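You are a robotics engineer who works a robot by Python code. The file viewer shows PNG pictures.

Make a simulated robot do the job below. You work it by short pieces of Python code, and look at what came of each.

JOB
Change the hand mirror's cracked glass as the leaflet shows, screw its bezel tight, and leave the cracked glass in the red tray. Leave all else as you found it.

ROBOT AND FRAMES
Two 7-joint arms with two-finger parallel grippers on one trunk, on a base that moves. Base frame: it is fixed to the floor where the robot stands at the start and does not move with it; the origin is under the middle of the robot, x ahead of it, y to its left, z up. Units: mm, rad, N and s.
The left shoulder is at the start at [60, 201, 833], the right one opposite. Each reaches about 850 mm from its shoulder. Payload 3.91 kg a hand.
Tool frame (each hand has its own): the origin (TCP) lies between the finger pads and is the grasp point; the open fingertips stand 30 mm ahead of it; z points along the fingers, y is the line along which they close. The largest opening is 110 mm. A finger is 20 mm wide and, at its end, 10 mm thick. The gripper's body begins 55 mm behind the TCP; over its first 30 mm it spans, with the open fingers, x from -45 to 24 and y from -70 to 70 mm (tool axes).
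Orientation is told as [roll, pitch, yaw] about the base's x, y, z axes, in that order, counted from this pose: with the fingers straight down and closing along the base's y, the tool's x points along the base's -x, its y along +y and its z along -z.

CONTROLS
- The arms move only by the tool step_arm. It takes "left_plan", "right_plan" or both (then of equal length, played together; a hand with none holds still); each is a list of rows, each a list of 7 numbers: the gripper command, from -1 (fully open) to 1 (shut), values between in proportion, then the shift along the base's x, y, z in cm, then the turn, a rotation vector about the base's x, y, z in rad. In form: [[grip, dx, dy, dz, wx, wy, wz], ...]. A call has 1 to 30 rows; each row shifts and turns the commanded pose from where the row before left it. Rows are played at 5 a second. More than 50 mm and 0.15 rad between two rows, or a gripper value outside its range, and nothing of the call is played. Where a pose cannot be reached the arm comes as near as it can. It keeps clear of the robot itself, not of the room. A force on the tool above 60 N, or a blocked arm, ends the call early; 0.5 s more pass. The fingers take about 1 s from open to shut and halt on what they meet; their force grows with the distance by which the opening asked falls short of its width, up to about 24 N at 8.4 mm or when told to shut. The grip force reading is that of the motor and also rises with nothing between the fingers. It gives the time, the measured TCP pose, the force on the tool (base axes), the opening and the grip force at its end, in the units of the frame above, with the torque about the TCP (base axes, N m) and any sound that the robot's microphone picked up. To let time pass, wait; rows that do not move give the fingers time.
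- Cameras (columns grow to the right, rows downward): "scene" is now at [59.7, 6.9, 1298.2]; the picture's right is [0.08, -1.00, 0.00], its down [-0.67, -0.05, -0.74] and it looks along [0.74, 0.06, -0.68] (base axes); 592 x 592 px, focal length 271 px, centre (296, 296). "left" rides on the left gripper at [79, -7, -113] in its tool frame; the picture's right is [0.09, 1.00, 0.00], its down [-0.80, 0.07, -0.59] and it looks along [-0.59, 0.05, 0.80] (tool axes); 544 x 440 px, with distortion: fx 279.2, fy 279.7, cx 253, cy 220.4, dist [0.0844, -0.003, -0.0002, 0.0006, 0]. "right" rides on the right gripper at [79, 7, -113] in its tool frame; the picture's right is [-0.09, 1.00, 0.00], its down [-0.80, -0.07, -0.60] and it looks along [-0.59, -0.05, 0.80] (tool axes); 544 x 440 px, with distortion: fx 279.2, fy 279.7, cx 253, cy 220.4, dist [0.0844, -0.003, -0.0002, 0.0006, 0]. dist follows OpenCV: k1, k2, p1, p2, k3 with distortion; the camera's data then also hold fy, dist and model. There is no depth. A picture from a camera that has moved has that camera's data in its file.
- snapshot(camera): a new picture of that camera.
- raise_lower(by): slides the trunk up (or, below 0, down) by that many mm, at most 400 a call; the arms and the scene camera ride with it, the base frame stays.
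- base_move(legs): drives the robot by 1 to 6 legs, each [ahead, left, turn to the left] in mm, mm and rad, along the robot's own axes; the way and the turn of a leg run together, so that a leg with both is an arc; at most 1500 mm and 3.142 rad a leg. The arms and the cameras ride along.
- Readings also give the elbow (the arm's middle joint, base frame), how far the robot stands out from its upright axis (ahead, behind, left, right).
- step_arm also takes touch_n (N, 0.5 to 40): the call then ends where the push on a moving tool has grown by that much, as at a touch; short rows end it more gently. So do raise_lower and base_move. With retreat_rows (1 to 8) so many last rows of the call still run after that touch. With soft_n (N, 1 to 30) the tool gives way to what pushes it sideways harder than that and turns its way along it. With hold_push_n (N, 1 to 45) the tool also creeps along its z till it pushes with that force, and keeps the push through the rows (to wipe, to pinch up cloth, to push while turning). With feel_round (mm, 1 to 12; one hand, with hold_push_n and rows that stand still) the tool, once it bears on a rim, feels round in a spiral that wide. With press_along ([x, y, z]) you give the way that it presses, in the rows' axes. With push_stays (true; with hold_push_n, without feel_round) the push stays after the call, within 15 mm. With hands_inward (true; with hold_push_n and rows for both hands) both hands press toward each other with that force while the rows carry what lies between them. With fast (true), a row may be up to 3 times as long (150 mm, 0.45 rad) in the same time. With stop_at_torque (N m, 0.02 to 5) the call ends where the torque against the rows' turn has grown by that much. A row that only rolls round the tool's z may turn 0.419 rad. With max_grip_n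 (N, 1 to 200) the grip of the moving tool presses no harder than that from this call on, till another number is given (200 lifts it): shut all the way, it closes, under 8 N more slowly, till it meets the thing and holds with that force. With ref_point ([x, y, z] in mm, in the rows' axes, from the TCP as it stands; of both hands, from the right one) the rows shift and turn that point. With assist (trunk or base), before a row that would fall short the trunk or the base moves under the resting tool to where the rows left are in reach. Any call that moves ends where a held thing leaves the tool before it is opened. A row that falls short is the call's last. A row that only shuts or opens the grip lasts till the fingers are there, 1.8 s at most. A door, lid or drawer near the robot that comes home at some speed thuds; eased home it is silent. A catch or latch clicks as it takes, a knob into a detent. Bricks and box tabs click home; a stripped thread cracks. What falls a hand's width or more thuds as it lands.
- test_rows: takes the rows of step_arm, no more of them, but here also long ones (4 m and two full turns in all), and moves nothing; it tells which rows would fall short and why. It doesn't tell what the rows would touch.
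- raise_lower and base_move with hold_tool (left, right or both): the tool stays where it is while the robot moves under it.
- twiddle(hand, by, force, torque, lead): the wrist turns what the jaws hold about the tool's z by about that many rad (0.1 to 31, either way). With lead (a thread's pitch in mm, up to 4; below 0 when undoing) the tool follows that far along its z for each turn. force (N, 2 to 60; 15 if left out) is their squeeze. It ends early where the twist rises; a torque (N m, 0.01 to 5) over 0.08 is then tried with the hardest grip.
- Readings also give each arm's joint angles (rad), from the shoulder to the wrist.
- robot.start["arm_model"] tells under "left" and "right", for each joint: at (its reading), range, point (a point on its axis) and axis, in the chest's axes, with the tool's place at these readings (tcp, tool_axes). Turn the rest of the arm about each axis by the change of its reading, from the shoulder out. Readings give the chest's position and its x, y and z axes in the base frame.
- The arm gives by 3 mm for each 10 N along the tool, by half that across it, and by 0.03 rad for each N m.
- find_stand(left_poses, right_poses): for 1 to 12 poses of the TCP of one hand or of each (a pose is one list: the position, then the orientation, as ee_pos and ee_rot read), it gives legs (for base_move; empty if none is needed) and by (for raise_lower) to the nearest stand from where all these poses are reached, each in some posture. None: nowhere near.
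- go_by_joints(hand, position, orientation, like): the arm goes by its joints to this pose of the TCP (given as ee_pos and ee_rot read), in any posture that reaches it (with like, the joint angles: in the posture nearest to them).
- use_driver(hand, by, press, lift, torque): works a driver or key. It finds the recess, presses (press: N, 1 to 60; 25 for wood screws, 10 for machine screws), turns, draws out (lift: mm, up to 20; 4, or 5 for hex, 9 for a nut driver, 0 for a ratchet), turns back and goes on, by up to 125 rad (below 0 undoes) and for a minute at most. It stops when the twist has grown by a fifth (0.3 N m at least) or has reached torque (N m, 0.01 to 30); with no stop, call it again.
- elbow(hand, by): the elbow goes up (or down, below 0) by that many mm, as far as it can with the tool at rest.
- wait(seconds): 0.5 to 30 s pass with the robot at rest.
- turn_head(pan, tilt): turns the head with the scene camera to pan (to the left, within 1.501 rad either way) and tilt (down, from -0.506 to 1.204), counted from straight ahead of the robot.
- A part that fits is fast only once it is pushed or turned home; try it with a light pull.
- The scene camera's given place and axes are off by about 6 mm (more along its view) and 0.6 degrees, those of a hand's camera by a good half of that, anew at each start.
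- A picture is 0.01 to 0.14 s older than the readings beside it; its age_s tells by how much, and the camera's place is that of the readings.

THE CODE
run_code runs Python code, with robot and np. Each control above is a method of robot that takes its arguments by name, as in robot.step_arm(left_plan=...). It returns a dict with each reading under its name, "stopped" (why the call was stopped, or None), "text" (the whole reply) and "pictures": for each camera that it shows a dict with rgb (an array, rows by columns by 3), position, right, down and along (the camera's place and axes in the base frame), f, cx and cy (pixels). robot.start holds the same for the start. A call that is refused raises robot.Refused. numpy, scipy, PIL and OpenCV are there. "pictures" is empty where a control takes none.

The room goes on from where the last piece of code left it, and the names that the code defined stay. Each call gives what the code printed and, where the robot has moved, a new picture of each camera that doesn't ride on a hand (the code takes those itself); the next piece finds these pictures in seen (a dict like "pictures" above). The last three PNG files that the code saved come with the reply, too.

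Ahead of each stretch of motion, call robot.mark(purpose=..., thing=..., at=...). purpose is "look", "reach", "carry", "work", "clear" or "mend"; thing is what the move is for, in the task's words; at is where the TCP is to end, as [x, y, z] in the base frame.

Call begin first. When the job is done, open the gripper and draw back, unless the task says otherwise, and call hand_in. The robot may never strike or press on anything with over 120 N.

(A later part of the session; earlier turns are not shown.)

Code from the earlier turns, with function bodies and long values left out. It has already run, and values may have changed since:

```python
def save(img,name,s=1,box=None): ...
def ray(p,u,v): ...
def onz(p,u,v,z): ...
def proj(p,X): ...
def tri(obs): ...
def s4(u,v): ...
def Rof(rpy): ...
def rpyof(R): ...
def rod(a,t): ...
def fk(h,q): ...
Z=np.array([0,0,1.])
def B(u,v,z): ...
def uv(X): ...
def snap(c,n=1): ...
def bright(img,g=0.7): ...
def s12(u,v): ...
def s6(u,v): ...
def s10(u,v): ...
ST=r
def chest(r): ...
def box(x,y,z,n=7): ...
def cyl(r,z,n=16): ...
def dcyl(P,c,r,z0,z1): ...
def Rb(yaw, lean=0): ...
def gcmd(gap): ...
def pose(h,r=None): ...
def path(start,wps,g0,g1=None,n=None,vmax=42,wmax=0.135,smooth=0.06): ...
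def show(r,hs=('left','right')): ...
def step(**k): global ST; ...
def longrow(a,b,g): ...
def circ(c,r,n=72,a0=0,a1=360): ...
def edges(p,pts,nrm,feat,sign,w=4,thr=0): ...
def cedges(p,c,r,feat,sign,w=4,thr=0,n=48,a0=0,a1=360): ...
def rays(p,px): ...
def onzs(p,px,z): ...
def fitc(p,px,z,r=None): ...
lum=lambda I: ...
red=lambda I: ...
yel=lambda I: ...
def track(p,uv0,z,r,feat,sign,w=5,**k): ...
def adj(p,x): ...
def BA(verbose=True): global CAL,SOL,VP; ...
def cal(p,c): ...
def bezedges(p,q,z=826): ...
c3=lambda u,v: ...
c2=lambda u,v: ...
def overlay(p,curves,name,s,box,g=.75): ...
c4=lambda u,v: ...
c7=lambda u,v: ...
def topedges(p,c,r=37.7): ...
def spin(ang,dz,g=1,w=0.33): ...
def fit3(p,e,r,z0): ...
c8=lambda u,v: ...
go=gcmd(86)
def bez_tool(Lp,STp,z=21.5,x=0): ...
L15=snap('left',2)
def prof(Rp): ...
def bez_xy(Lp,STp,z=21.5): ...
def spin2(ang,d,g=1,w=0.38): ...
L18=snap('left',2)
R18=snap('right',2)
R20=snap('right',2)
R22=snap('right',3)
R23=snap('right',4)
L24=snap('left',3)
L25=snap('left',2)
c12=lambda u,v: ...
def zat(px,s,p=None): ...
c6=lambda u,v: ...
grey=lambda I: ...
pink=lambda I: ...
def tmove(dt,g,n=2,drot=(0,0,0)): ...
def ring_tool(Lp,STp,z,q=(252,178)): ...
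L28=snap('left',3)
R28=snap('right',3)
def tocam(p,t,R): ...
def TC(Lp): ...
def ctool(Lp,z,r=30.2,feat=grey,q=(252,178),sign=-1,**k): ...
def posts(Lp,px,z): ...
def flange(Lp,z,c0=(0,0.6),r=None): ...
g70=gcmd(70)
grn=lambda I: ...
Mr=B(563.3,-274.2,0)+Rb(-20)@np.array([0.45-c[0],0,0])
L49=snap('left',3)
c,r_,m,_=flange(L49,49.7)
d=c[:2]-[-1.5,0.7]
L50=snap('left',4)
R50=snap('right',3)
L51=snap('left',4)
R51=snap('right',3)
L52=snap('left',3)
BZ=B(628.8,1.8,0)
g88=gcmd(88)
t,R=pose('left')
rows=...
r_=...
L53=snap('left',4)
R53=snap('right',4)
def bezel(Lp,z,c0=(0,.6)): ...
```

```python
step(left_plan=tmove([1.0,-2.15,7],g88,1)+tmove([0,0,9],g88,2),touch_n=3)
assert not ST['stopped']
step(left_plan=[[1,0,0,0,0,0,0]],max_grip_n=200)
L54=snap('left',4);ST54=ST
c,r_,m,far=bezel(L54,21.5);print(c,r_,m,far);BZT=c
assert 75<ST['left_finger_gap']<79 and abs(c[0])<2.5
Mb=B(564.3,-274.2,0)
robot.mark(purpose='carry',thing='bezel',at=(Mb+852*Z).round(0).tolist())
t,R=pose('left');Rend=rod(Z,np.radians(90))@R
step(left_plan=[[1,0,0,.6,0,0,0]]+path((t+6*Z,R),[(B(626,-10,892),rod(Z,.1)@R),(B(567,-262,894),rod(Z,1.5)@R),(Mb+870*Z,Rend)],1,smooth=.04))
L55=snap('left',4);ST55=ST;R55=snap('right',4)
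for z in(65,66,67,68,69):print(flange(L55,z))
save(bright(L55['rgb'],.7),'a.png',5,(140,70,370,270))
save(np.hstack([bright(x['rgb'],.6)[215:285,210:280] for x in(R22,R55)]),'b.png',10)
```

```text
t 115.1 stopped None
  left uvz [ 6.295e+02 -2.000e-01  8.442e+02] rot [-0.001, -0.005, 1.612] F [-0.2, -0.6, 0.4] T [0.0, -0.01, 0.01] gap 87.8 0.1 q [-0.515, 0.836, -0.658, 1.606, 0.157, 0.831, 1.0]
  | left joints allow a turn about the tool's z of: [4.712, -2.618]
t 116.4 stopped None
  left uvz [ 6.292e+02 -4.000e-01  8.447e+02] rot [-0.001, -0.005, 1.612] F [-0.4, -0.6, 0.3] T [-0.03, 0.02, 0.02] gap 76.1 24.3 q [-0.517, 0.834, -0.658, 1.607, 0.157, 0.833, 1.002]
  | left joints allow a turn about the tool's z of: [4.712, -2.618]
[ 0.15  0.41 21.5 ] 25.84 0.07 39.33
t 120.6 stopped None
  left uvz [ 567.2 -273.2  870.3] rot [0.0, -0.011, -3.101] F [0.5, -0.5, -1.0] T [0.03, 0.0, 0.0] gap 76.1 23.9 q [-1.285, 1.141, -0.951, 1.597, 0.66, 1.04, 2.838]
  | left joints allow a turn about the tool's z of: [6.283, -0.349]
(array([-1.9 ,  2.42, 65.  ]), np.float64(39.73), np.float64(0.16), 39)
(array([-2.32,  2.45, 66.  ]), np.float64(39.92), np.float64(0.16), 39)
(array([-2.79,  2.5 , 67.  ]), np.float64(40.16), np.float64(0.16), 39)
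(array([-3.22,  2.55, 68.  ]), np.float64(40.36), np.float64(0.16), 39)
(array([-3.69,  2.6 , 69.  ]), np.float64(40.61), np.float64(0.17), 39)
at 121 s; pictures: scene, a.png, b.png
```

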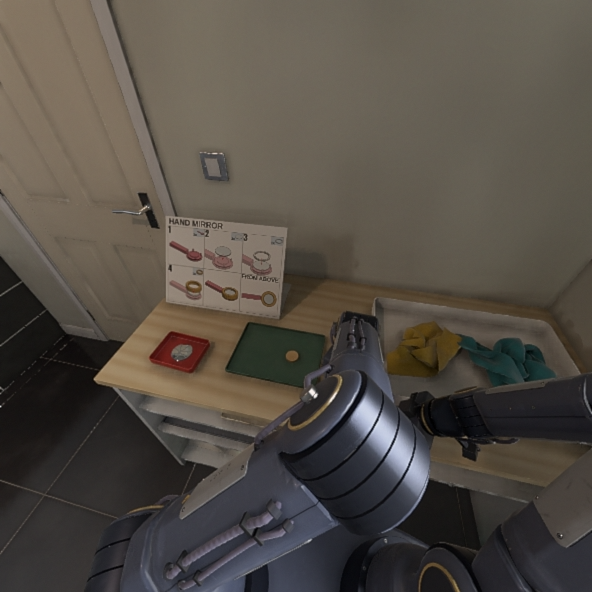

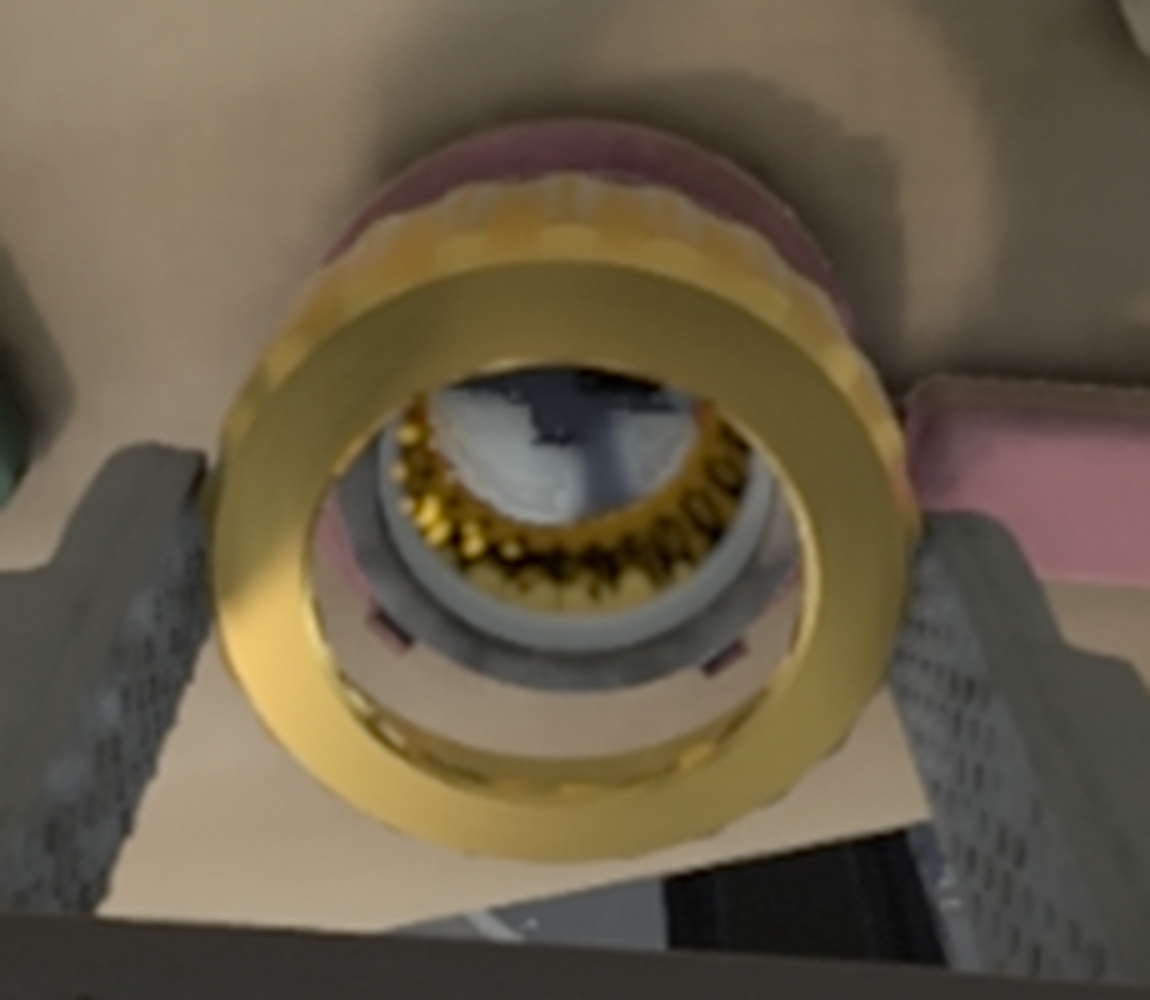

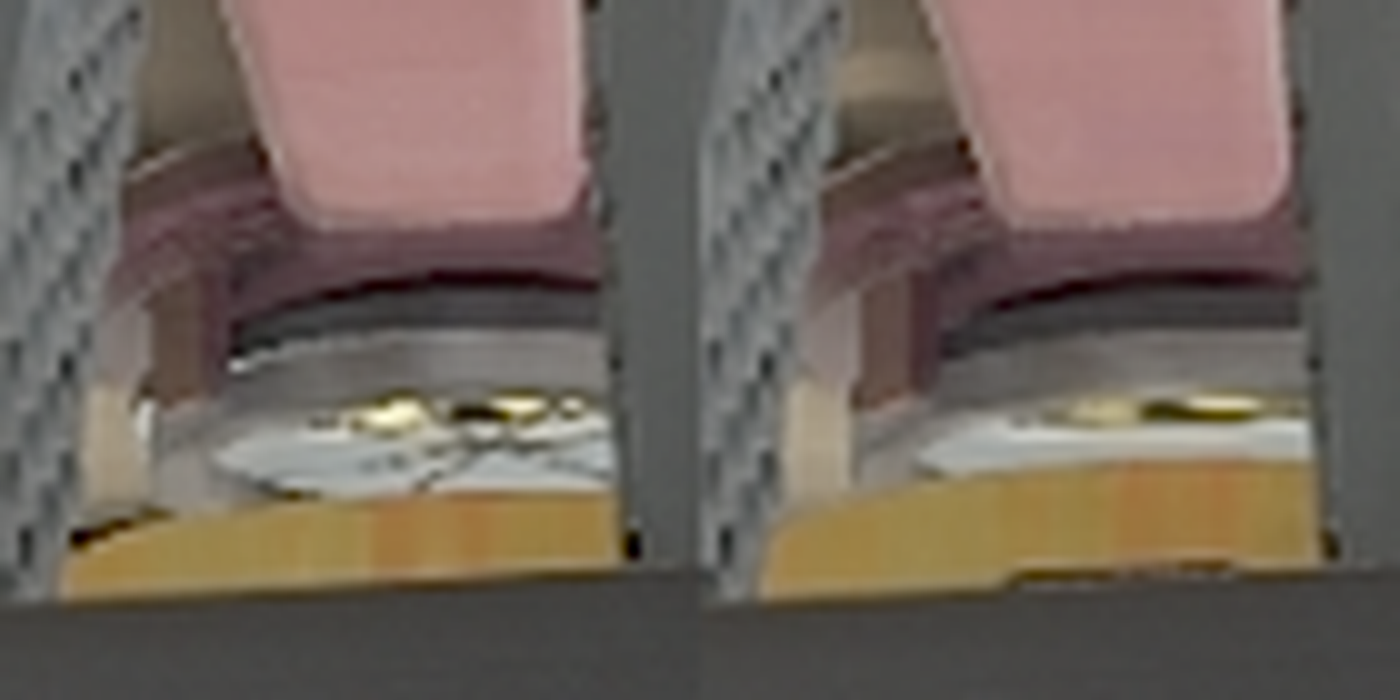

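```python
ref=onzs(TC(L28),[c6(373,750),c6(821,779)],28.3);sp=np.linalg.norm(ref[0]-ref[1]);off=np.array([-0.39,1.18,28.3])-ref.mean(0);print(sp,off,ref[1]-ref[0])
for z in(46,47,48,49):
    X=onzs(TC(L55),[(140+390/5,70+633/5),(140+725/5,70+660/5)],z);e=(X[1]-X[0]);n=np.linalg.norm(e);e/=n
    print(z,round(n,2),e.round(3),(X.mean(0)+23.2*np.array([e[1],-e[0],0])).round(2))
def ringfar(Lp,z,c0,r=30.3):
    p=TC(Lp);c=np.array([*c0,z])
    for w in(4,2):
        e=np.vstack([cedges(p,c,r,grey,-1,w,1,n,-22.5+180+a0,-22.5+180+a1) for a0,a1,n in[(-75,-56,6),(-34,34,14),(56,72,6)]]);c,rr,m=fitc(p,e,z)
    return c.round(2),round(rr,2),fitc(p,e,z,r)[0].round(2)
print('ref',ringfar(L52,26.4,(0,.6)),flange(L52,47))
for z in(44,45,46,47):print(ringfar(L55,z,(-2,2)))
print('threaded ref',bezel(L18,22),bezel(L15,22))
save(np.hstack([bright(x['rgb'],.6)[215:285,210:280] for x in(R18,R55)]),'b.png',10)
```

```text
46.39488214078055 [2.31136229e+01 4.09864533e-03 3.55271368e-15] [ 0.26129247 46.39414635  0.        ]
46 44.82 [-0.009  1.     0.   ] [ 1.8   2.38 46.  ]
47 45.1 [-0.009  1.     0.   ] [ 1.17  2.43 47.  ]
48 45.38 [-0.009  1.     0.   ] [ 0.54  2.48 48.  ]
49 45.67 [-0.009  1.     0.   ] [-0.09  2.53 49.  ]
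ref (array([-1.02,  0.68, 26.4 ]), np.float64(29.96), array([-0.6 ,  0.68, 26.4 ])) (array([-2.01,  1.14, 47.  ]), np.float64(39.83), np.float64(0.16), 40)
(array([-0.28,  2.29, 44.  ]), np.float64(29.47), array([ 0.65,  2.19, 44.  ]))
(array([-0.38,  2.39, 45.  ]), np.float64(29.42), array([ 0.64,  2.41, 45.  ]))
(array([-0.66,  2.47, 46.  ]), np.float64(29.53), array([ 0.23,  2.51, 46.  ]))
(array([-1.23,  2.61, 47.  ]), np.float64(29.56), array([-0.37,  2.67, 47.  ]))
threaded ref (array([-0.7 ,  1.25, 22.  ]), np.float64(26.68), np.float64(0.28), np.float64(37.83)) (array([-0.57,  0.91, 22.  ]), np.float64(27.41), np.float64(0.19), np.float64(37.5))
at 121 s; pictures: b.png
```

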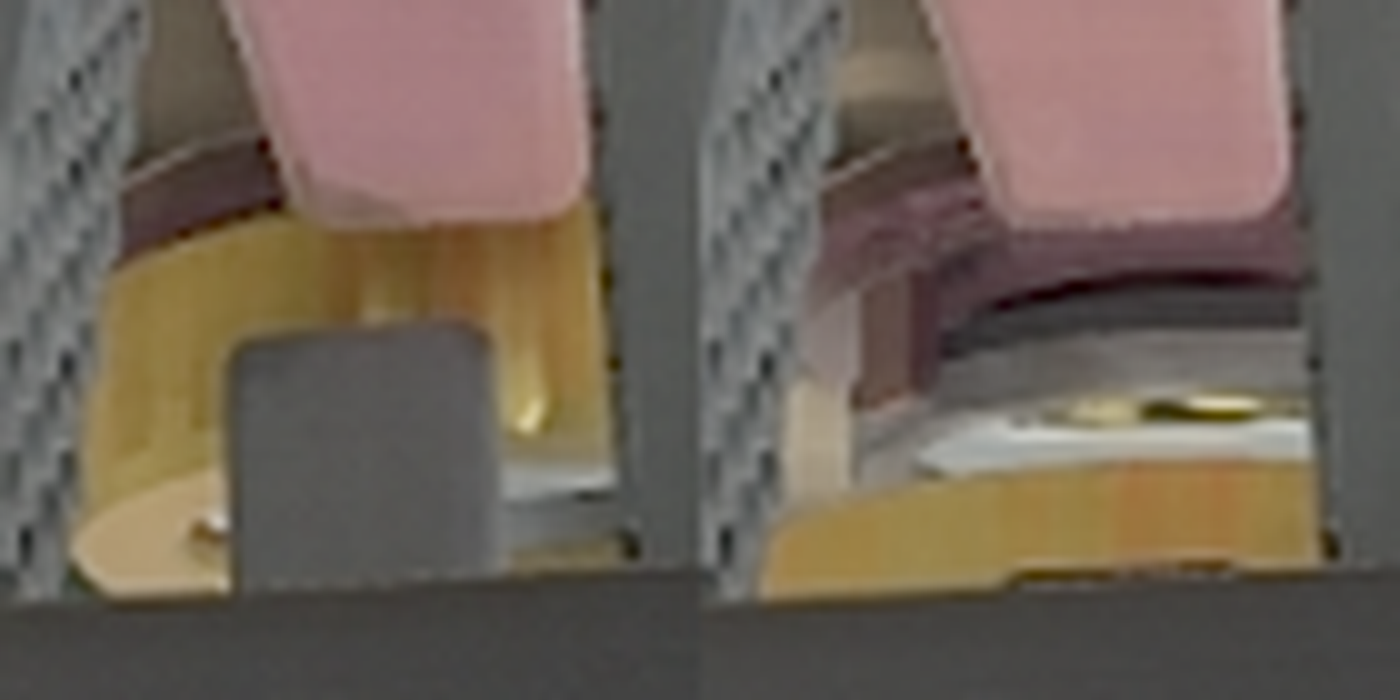

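```python
y=ST['left_ee_rot'][2]
step(left_plan=tmove([-1.3,2.0,6.5],1,3,0.006*np.array([-np.sin(y),np.cos(y),0])),touch_n=3)
L56=snap('left',4);ST56=ST;R56=snap('right',4)
def flnear(Lp,z,c0):
    p=TC(Lp);c=np.array([*c0,z])
    for w in(5,2):
        e=cedges(p,c,39.7,pink,-1,w,1,24,-22.5-35,-22.5+35);c,rr,m=fitc(p,e,z,39.7)
    return c.round(2)
for z in(40,41):print(ringfar(L56,z,(0,.6)),flnear(L56,z+20.6,(-1,.6)))
save(bright(L56['rgb'],.7),'a.png',5,(140,70,370,270))
save(np.hstack([bright(x['rgb'],.6)[215:285,210:280] for x in(R18,R56)]),'b.png',10)
```

```text
t 121.7 stopped None
  left uvz [ 564.1 -274.9  864.5] rot [-0.004, -0.003, -3.1] F [0.5, -0.3, 0.3] T [-0.02, 0.0, -0.02] gap 76.1 23.8 q [-1.293, 1.152, -0.944, 1.613, 0.668, 1.014, 2.84]
  | left joints allow a turn about the tool's z of: [6.283, -0.349]
(array([ 5.46, -0.37, 40.  ]), np.float64(30.22), array([ 5.56, -0.38, 40.  ])) [ 0.26 -1.35 60.6 ]
(array([ 1.18, -1.35, 41.  ]), np.float64(29.93), array([ 1.61, -1.31, 41.  ])) [ 5.00e-02 -1.33e+00  6.16e+01]
at 122 s; pictures: scene, a.png, b.png
```

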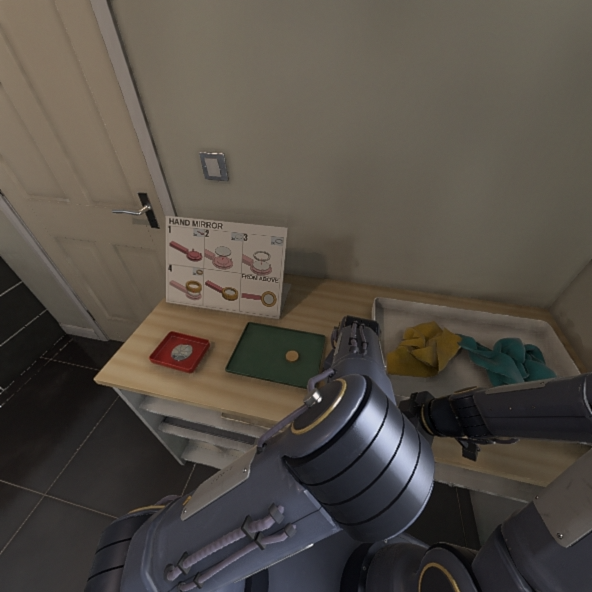

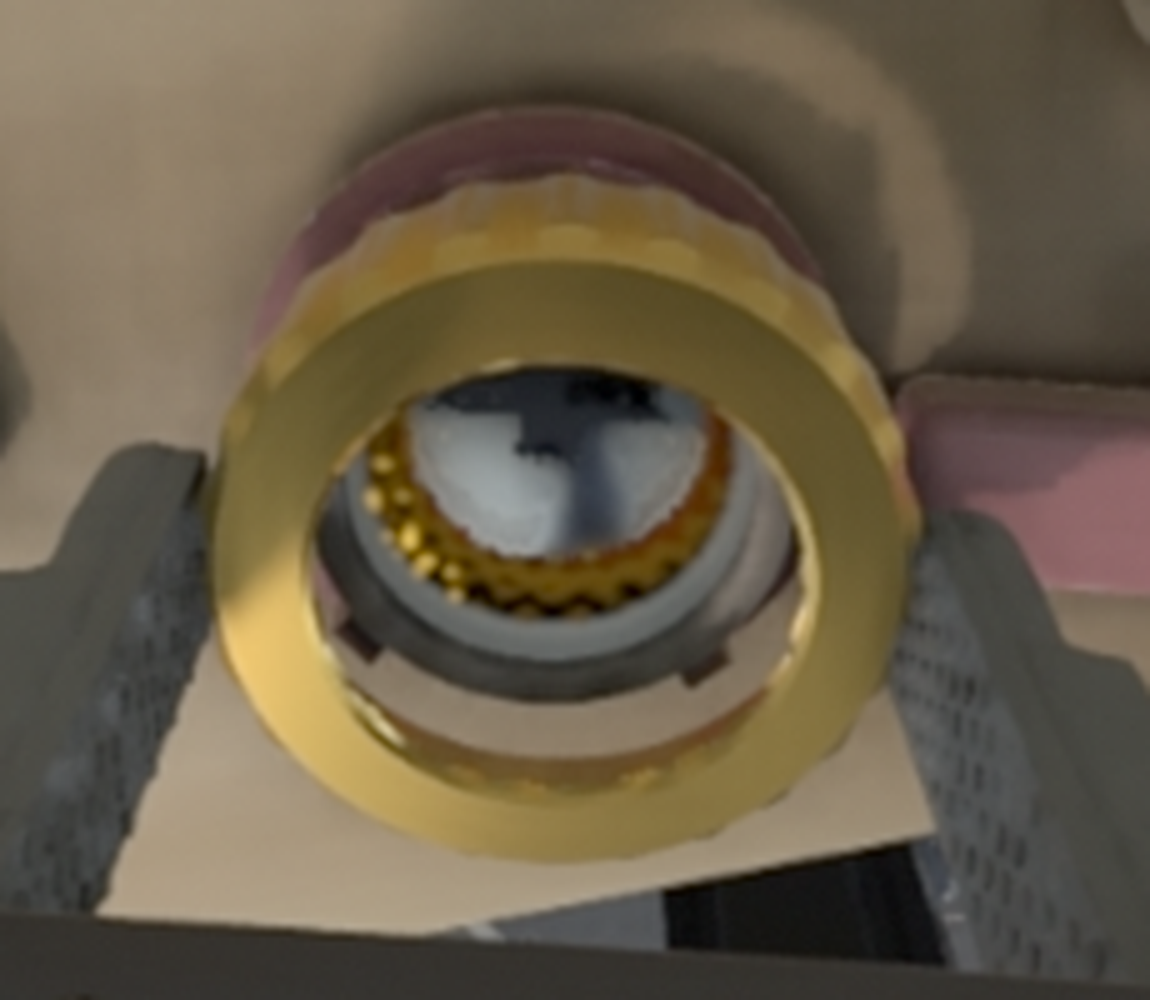

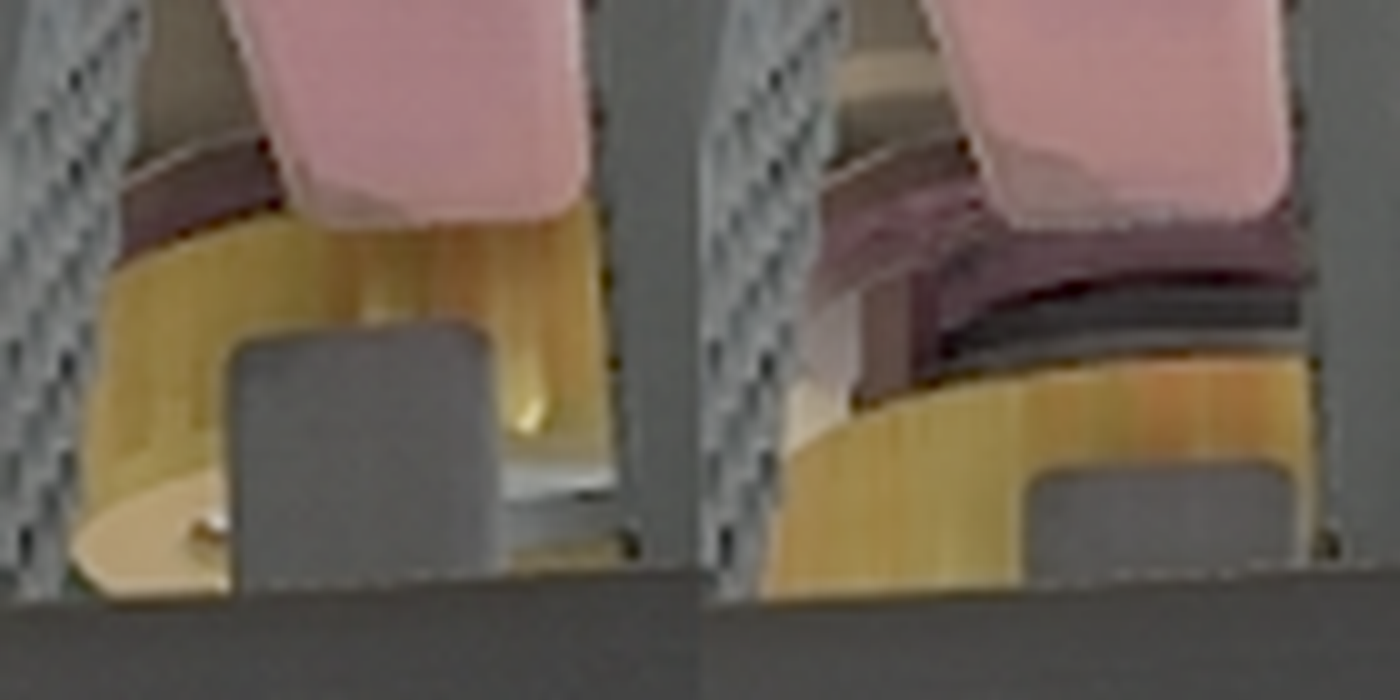

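```python
step(left_plan=tmove([1.05,-1.8,0.2],1,2))
L57=snap('left',4);ST57=ST;R57=snap('right',4)
for z in(39.5,40.5):print(ringfar(L57,z,(0,.6)),flnear(L57,z+20.6,(-1,.6)))
save(bright(L57['rgb'],.7),'a.png',5,(140,70,370,270))
save(np.hstack([bright(x['rgb'],.6)[215:285,210:280] for x in(R18,R57)]),'b.png',10)
```

```text
t 122.2 stopped None
  left uvz [ 563.6 -273.8  862.9] rot [-0.004, -0.003, -3.1] F [-0.8, -0.4, -0.4] T [-0.03, 0.0, 0.0] gap 76.1 23.6 q [-1.288, 1.152, -0.942, 1.614, 0.668, 1.011, 2.836]
  | left joints allow a turn about the tool's z of: [6.283, -0.349]
(array([ 4.33,  0.67, 39.5 ]), np.float64(30.57), array([ 4.01,  0.73, 39.5 ])) [-0.61  0.73 60.1 ]
(array([ 3.46, -0.23, 40.5 ]), np.float64(29.96), array([ 3.89, -0.21, 40.5 ])) [-0.82  0.73 61.1 ]
at 122 s; pictures: scene, a.png, b.png
```

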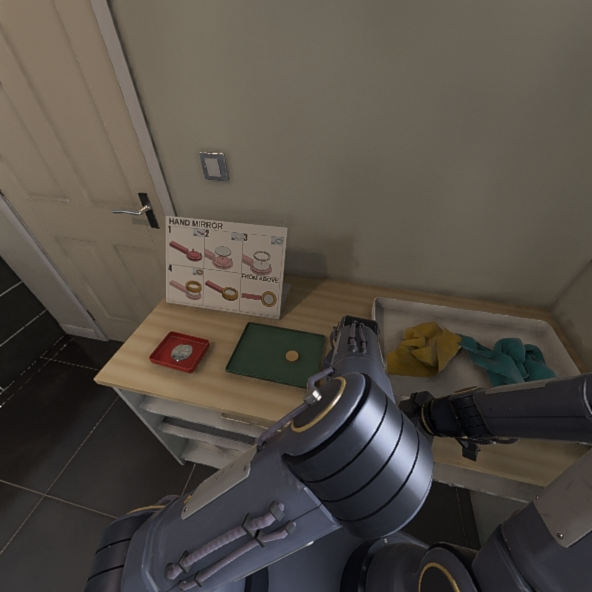

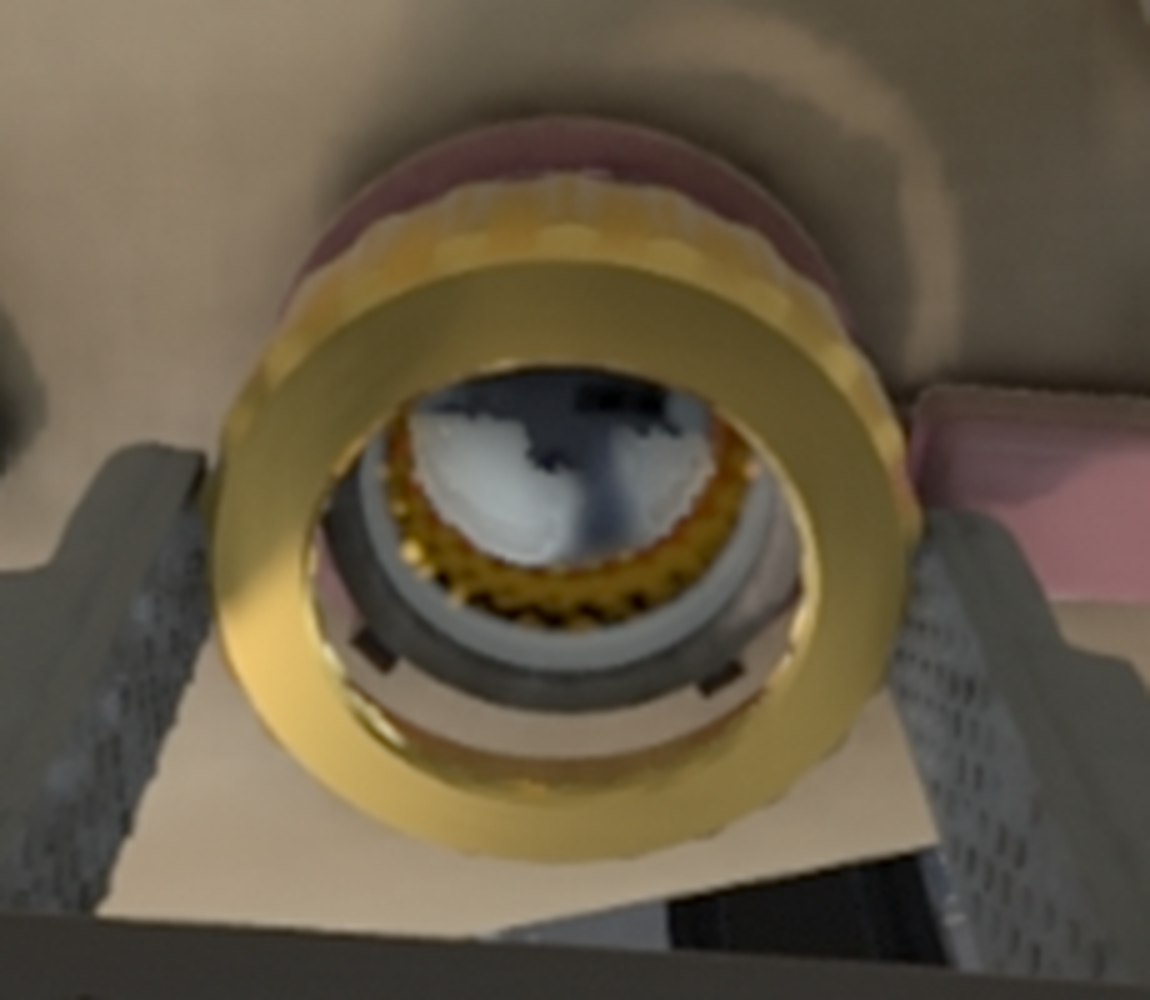

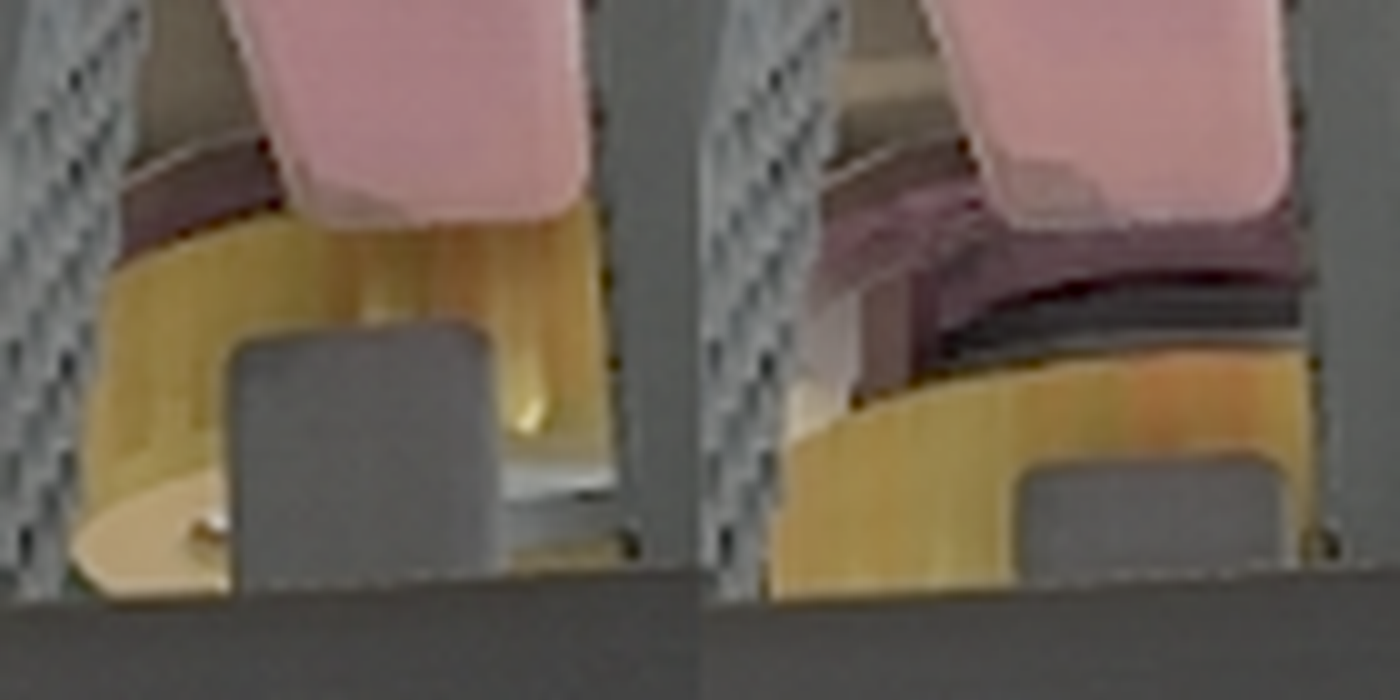

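```python
step(left_plan=tmove([0,0.1,14],1,8),touch_n=3.5);show(ST,['right'])
L58=snap('left',3);ST58=ST;R58=snap('right',3);print(prof(R58))
save(np.hstack([bright(x['rgb'],.8)[90:280,140:370] for x in(L18,L58)]),'a.png',3)
save(np.hstack([bright(x['rgb'],.6)[215:285,210:280] for x in(R20,R58)]),'b.png',10)
```

```text
t 124.4 stopped stopped in row 8 (left hand): the force on the tool changed by as much as was asked; the commanded pose now lies on the row's line, as far along as the tool got
  left uvz [ 564.2 -273.8  851.7] rot [-0.002, -0.001, -3.103] F [0.1, 1.5, -1.1] T [-0.04, -0.04, 0.0] gap 76.1 24.1 q [-1.274, 1.166, -0.925, 1.621, 0.684, 0.981, 2.822]
  | left joints allow a turn about the tool's z of: [6.283, -0.349]
  | stopped in row 8 (left hand): the force on the tool changed by as much as was asked; the commanded pose now lies on the row's line, as far along as the tool got
t 124.4 stopped stopped in row 8 (left hand): the force on the tool changed by as much as was asked; the commanded pose now lies on the row's line, as far along as the tool got
  right uvz [ 519.6 -396.4  837.1] rot [-0.004, -0.524, 1.619] F [0.0, -0.9, 0.0] T [0.12, 0.09, -0.04] gap 23.5 24.3 q [0.063, 0.344, -0.265, 2.361, 0.85, 0.363, -2.217]
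  | left joints allow a turn about the tool's z of: [6.283, -0.349]
  | stopped in row 8 (left hand): the force on the tool changed by as much as was asked; the commanded pose now lies on the row's line, as far along as the tool got
238.62
at 124 s; pictures: scene, a.png, b.png
```

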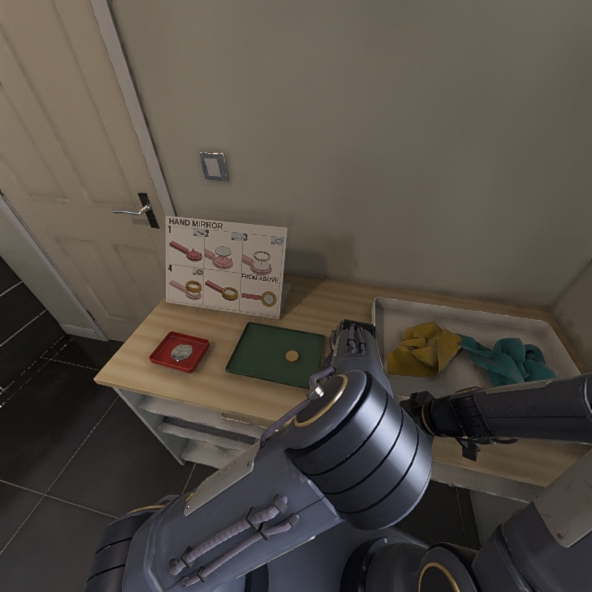

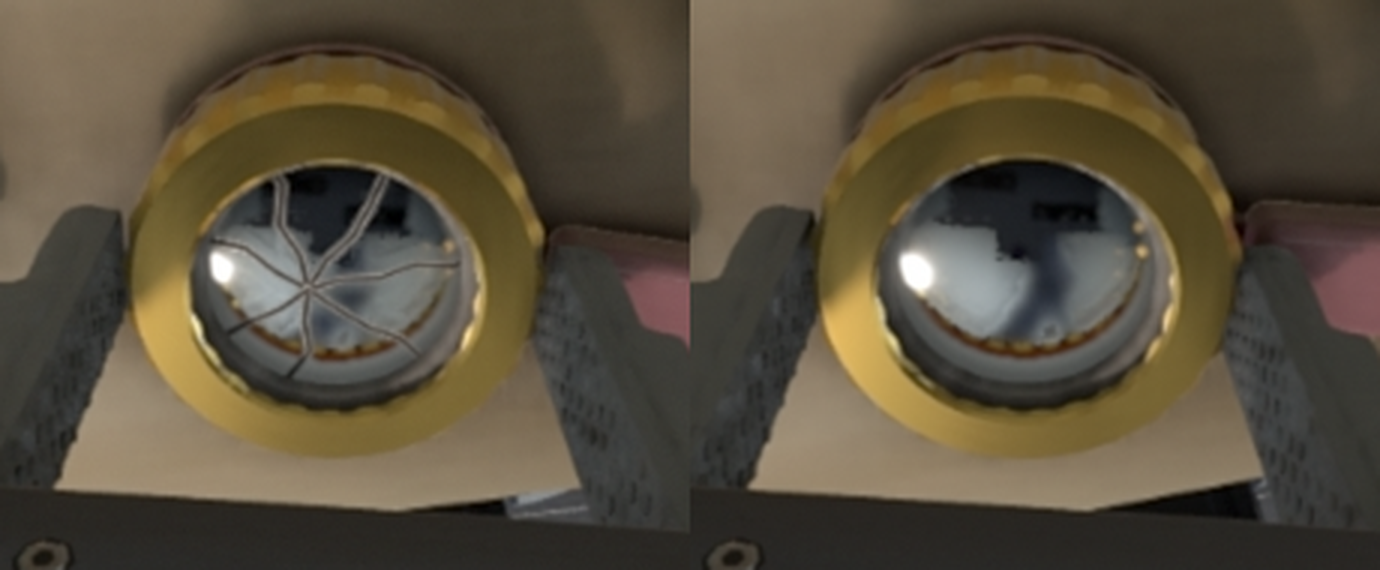

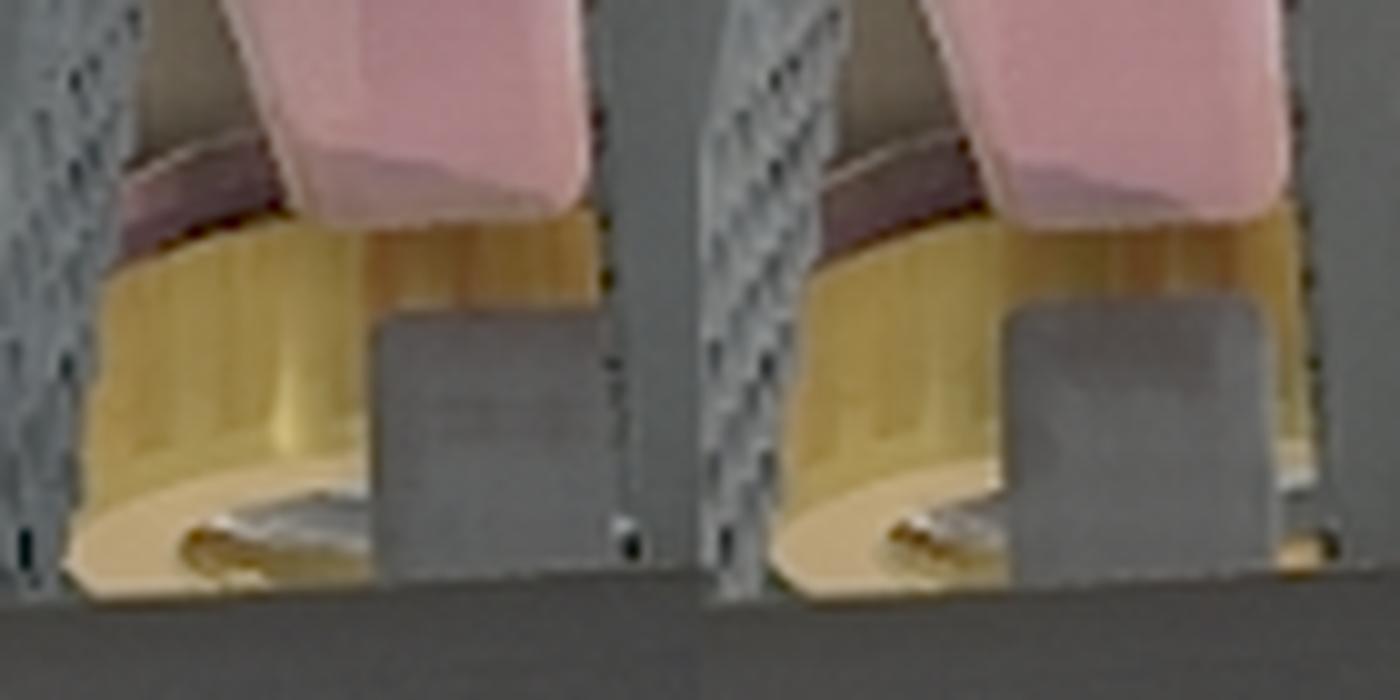

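```python
robot.mark(purpose='work',thing='bezel',at=(Mb+849*Z).round(0).tolist())
step(left_plan=[[1,0,0,-.12,0,0,-0.05]]+spin(-3.2,-0.4,1,0.3),stop_at_torque=0.3);show(ST,['right'])
back=3.25
L59=snap('left',3);ST59=ST;R59=snap('right',3);print(prof(R59))
save(np.hstack([bright(x['rgb'],.8)[90:280,140:370] for x in(L58,L59)]),'a.png',3)
save(np.hstack([bright(x['rgb'],.6)[215:285,210:280] for x in(R58,R59)]),'b.png',10)
```

```text
t 127.4 stopped None
  left uvz [ 564.6 -273.   849.7] rot [0.003, -0.001, -0.066] F [-1.9, -0.3, 0.5] T [-0.01, -0.04, 0.03] gap 76.1 23.9 q [-0.789, 0.913, -0.152, 1.627, -0.204, 0.841, 0.232]
  | left joints allow a turn about the tool's z of: [3.84, -3.665]
t 127.4 stopped None
  right uvz [ 520.1 -396.5  836.7] rot [-0.004, -0.517, 1.609] F [1.9, 0.5, -0.4] T [-0.07, 0.09, -0.34] gap 23.5 24.2 q [0.061, 0.344, -0.265, 2.365, 0.853, 0.356, -2.211]
  | left joints allow a turn about the tool's z of: [3.84, -3.665]
237.82
at 127 s; pictures: scene, a.png, b.png
```

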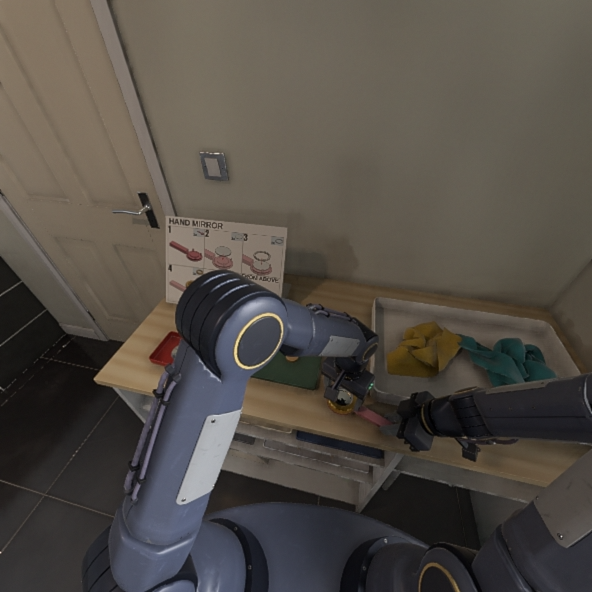

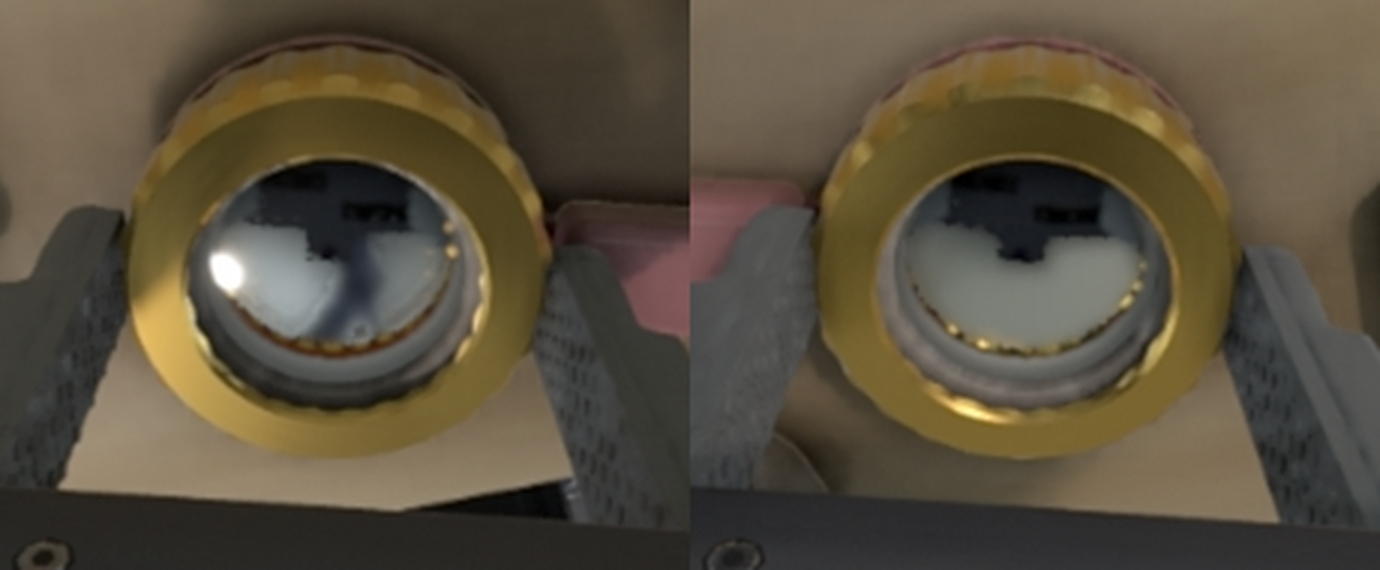

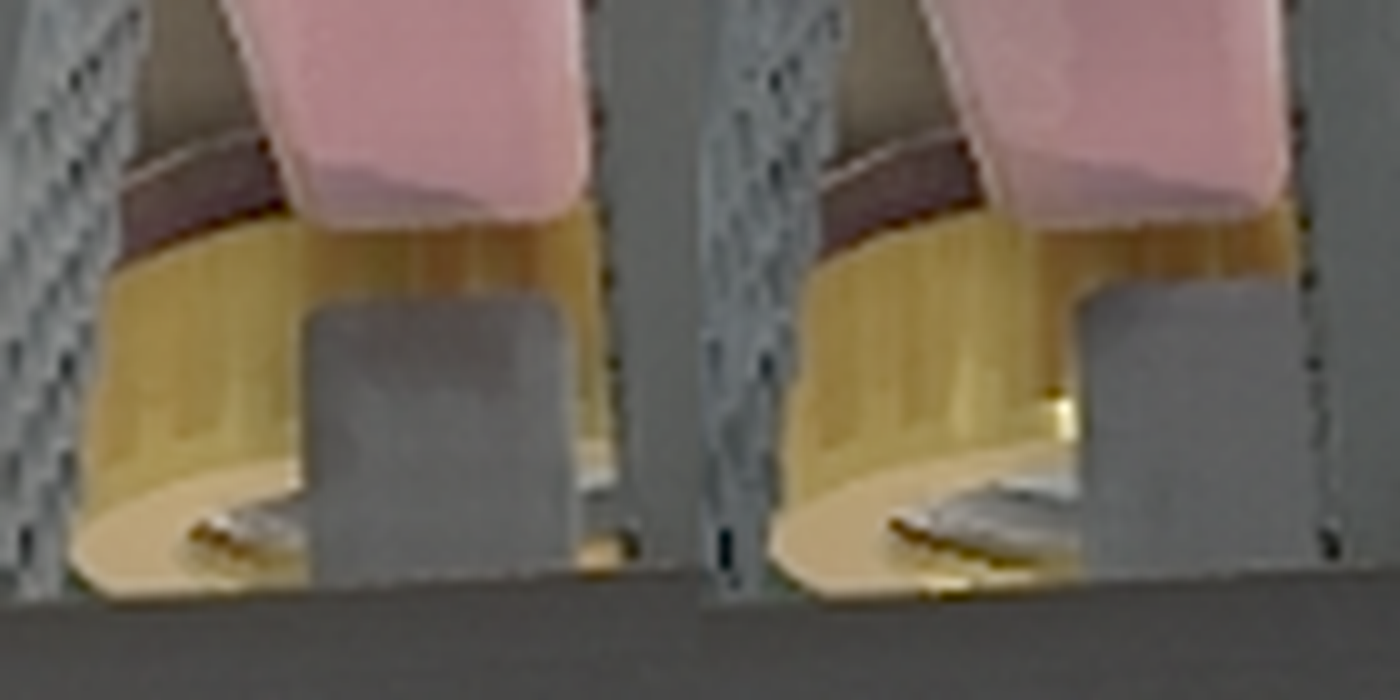

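```python
step(left_plan=spin(-3.4,-0.5,1,0.36),stop_at_torque=0.3);back+=3.4
R60=snap('right',3);L60=snap('left',2);print(prof(R60))
assert not ST['stopped']
step(left_plan=[[go,0,0,0,0,0,0]]+spin(5.2,0.8,go,0.4),stop_at_torque=0.4)
L61=snap('left',3);R61=snap('right',3);print(prof(R61))
def bztop(Lp,z=21.5):
    p=TC(Lp);c=np.array([0,.6,z])
    for w in(5,2):
        e=np.vstack([cedges(p,c,37.4,lum,1,w,2,20,-22.5-55,-22.5+55),cedges(p,c,37.6,yel,-1,w,2,20,-22.5+180-45,-22.5+180+45)]);c,rr,m=fitc(p,e,z)
    return c.round(2),round(rr,2),round(m,2)
for x in(L58,L59,L60,L61):print(bztop(x))
save(np.hstack([bright(x['rgb'],.8)[90:280,140:370] for x in(L60,L61)]),'a.png',3)
save(np.hstack([bright(x['rgb'],.6)[215:285,210:280] for x in(R60,R61)]),'b.png',10)
```

```text
t 130.1 stopped None
  left uvz [ 564.7 -273.2  849.5] rot [0.0, -0.001, 2.816] F [0.3, 0.2, 1.4] T [-0.12, -0.01, 0.03] gap 76.1 23.7 q [-0.283, 1.007, 0.588, 1.625, -0.89, 1.087, -2.695]
  | left joints allow a turn about the tool's z of: [0.349, -6.283]
237.35
t 134.1 stopped None
  left uvz [ 563.4 -273.5  851. ] rot [-0.006, -0.005, 1.736] F [-0.3, -1.1, 0.2] T [0.02, 0.01, -0.01] gap 86.0 0.0 q [-1.089, 1.005, -0.595, 1.63, 0.291, 0.852, 1.66]
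  | left joints allow a turn about the tool's z of: [5.585, -1.92]
237.36
(array([-0.92,  0.36, 21.5 ]), np.float64(37.47), np.float64(0.09))
(array([-1.06, -0.07, 21.5 ]), np.float64(37.65), np.float64(0.23))
(array([-0.95,  0.57, 21.5 ]), np.float64(37.46), np.float64(0.09))
(array([ 0.81,  1.22, 21.5 ]), np.float64(37.02), np.float64(0.11))
at 134 s; pictures: scene, a.png, b.png
```

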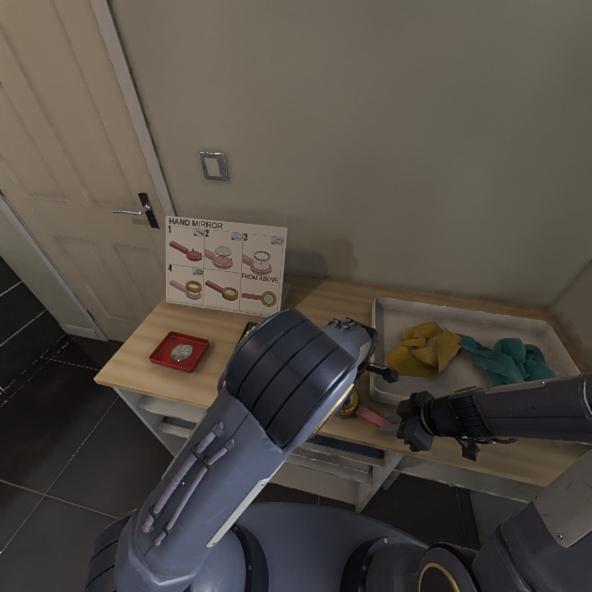

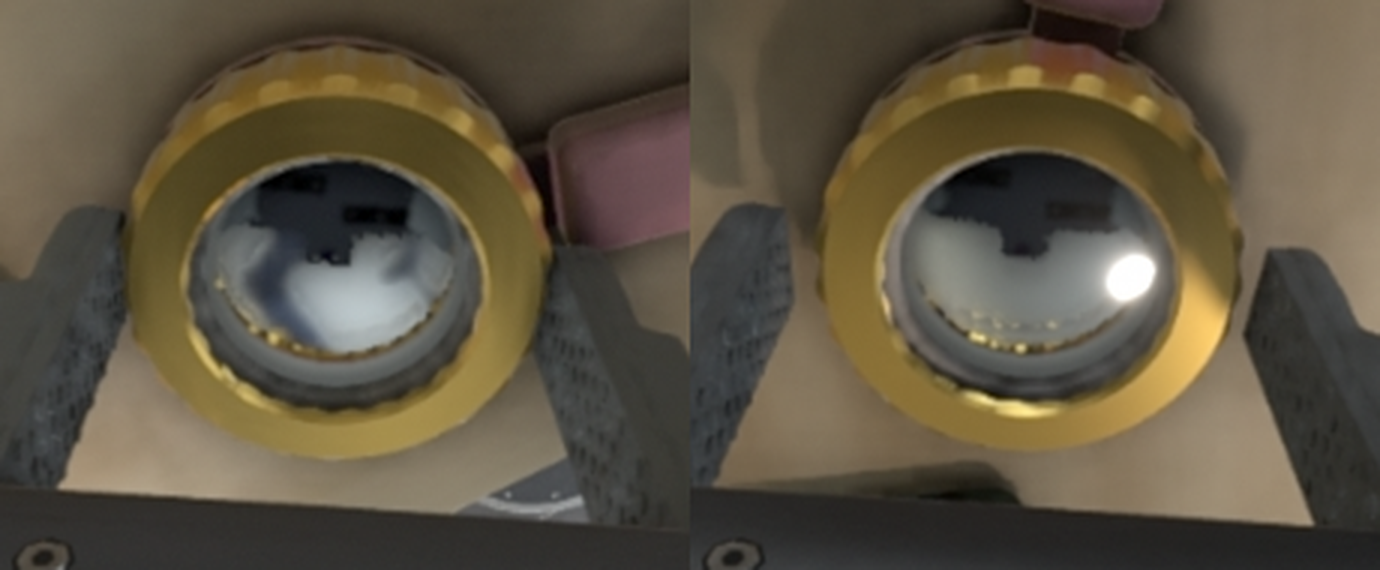

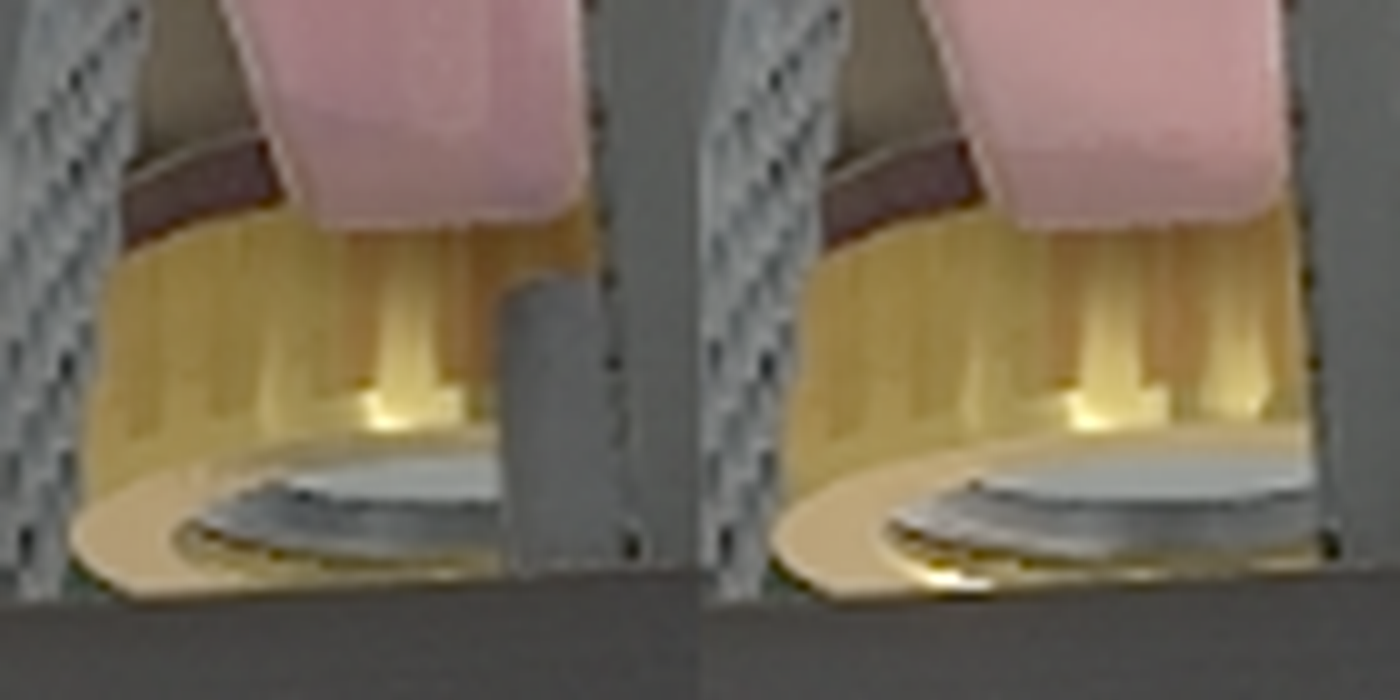

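```python
step(left_plan=tmove([0.7,0.6,0.6],go,1)+[[1,0,0,0,0,0,0]]+spin(-5.2,-0.9,1,0.36),stop_at_torque=0.3);show(ST,['right']);back+=5.2
R62=snap('right',3);L62=snap('left',2);print(prof(R62),bztop(L62))
assert not ST['stopped']
step(left_plan=[[go,0,0,0,0,0,0]]+spin(4.7,0.5,go,0.4),stop_at_torque=0.4)
L63=snap('left',3);R63=snap('right',3);print(prof(R63),bztop(L63))
save(np.hstack([bright(x['rgb'],.8)[90:280,140:370] for x in(L62,L63)]),'a.png',3)
save(np.hstack([bright(x['rgb'],.6)[215:285,210:280] for x in(R62,R63)]),'b.png',10)
```

```text
t 138.5 stopped None
  left uvz [ 564.4 -273.5  848.8] rot [0.0, -0.002, 2.819] F [1.3, 1.2, 1.8] T [-0.03, -0.01, 0.07] gap 76.9 24.0 q [-0.279, 1.012, 0.593, 1.627, -0.897, 1.086, -2.686]
  | left joints allow a turn about the tool's z of: [0.349, -6.283]
t 138.5 stopped None
  right uvz [ 519.5 -395.2  835.7] rot [-0.005, -0.518, 1.622] F [-0.5, -2.5, -0.4] T [-0.11, -0.07, 0.07] gap 23.5 24.1 q [0.063, 0.346, -0.264, 2.365, 0.85, 0.354, -2.222]
  | left joints allow a turn about the tool's z of: [0.349, -6.283]
236.09 (array([-0.48,  0.65, 21.5 ]), np.float64(37.28), np.float64(0.11))
t 142.2 stopped None
  left uvz [ 563.2 -273.8  848.8] rot [0.002, 0.001, 1.238] F [0.3, 0.1, 0.5] T [-0.01, -0.01, 0.04] gap 85.8 0.0 q [-1.011, 0.974, -0.476, 1.628, 0.164, 0.833, 1.257]
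  | left joints allow a turn about the tool's z of: [5.061, -2.269]
236.09 (array([-0.67,  1.75, 21.5 ]), np.float64(37.52), np.float64(0.07))
at 142 s; pictures: scene, a.png, b.png
```

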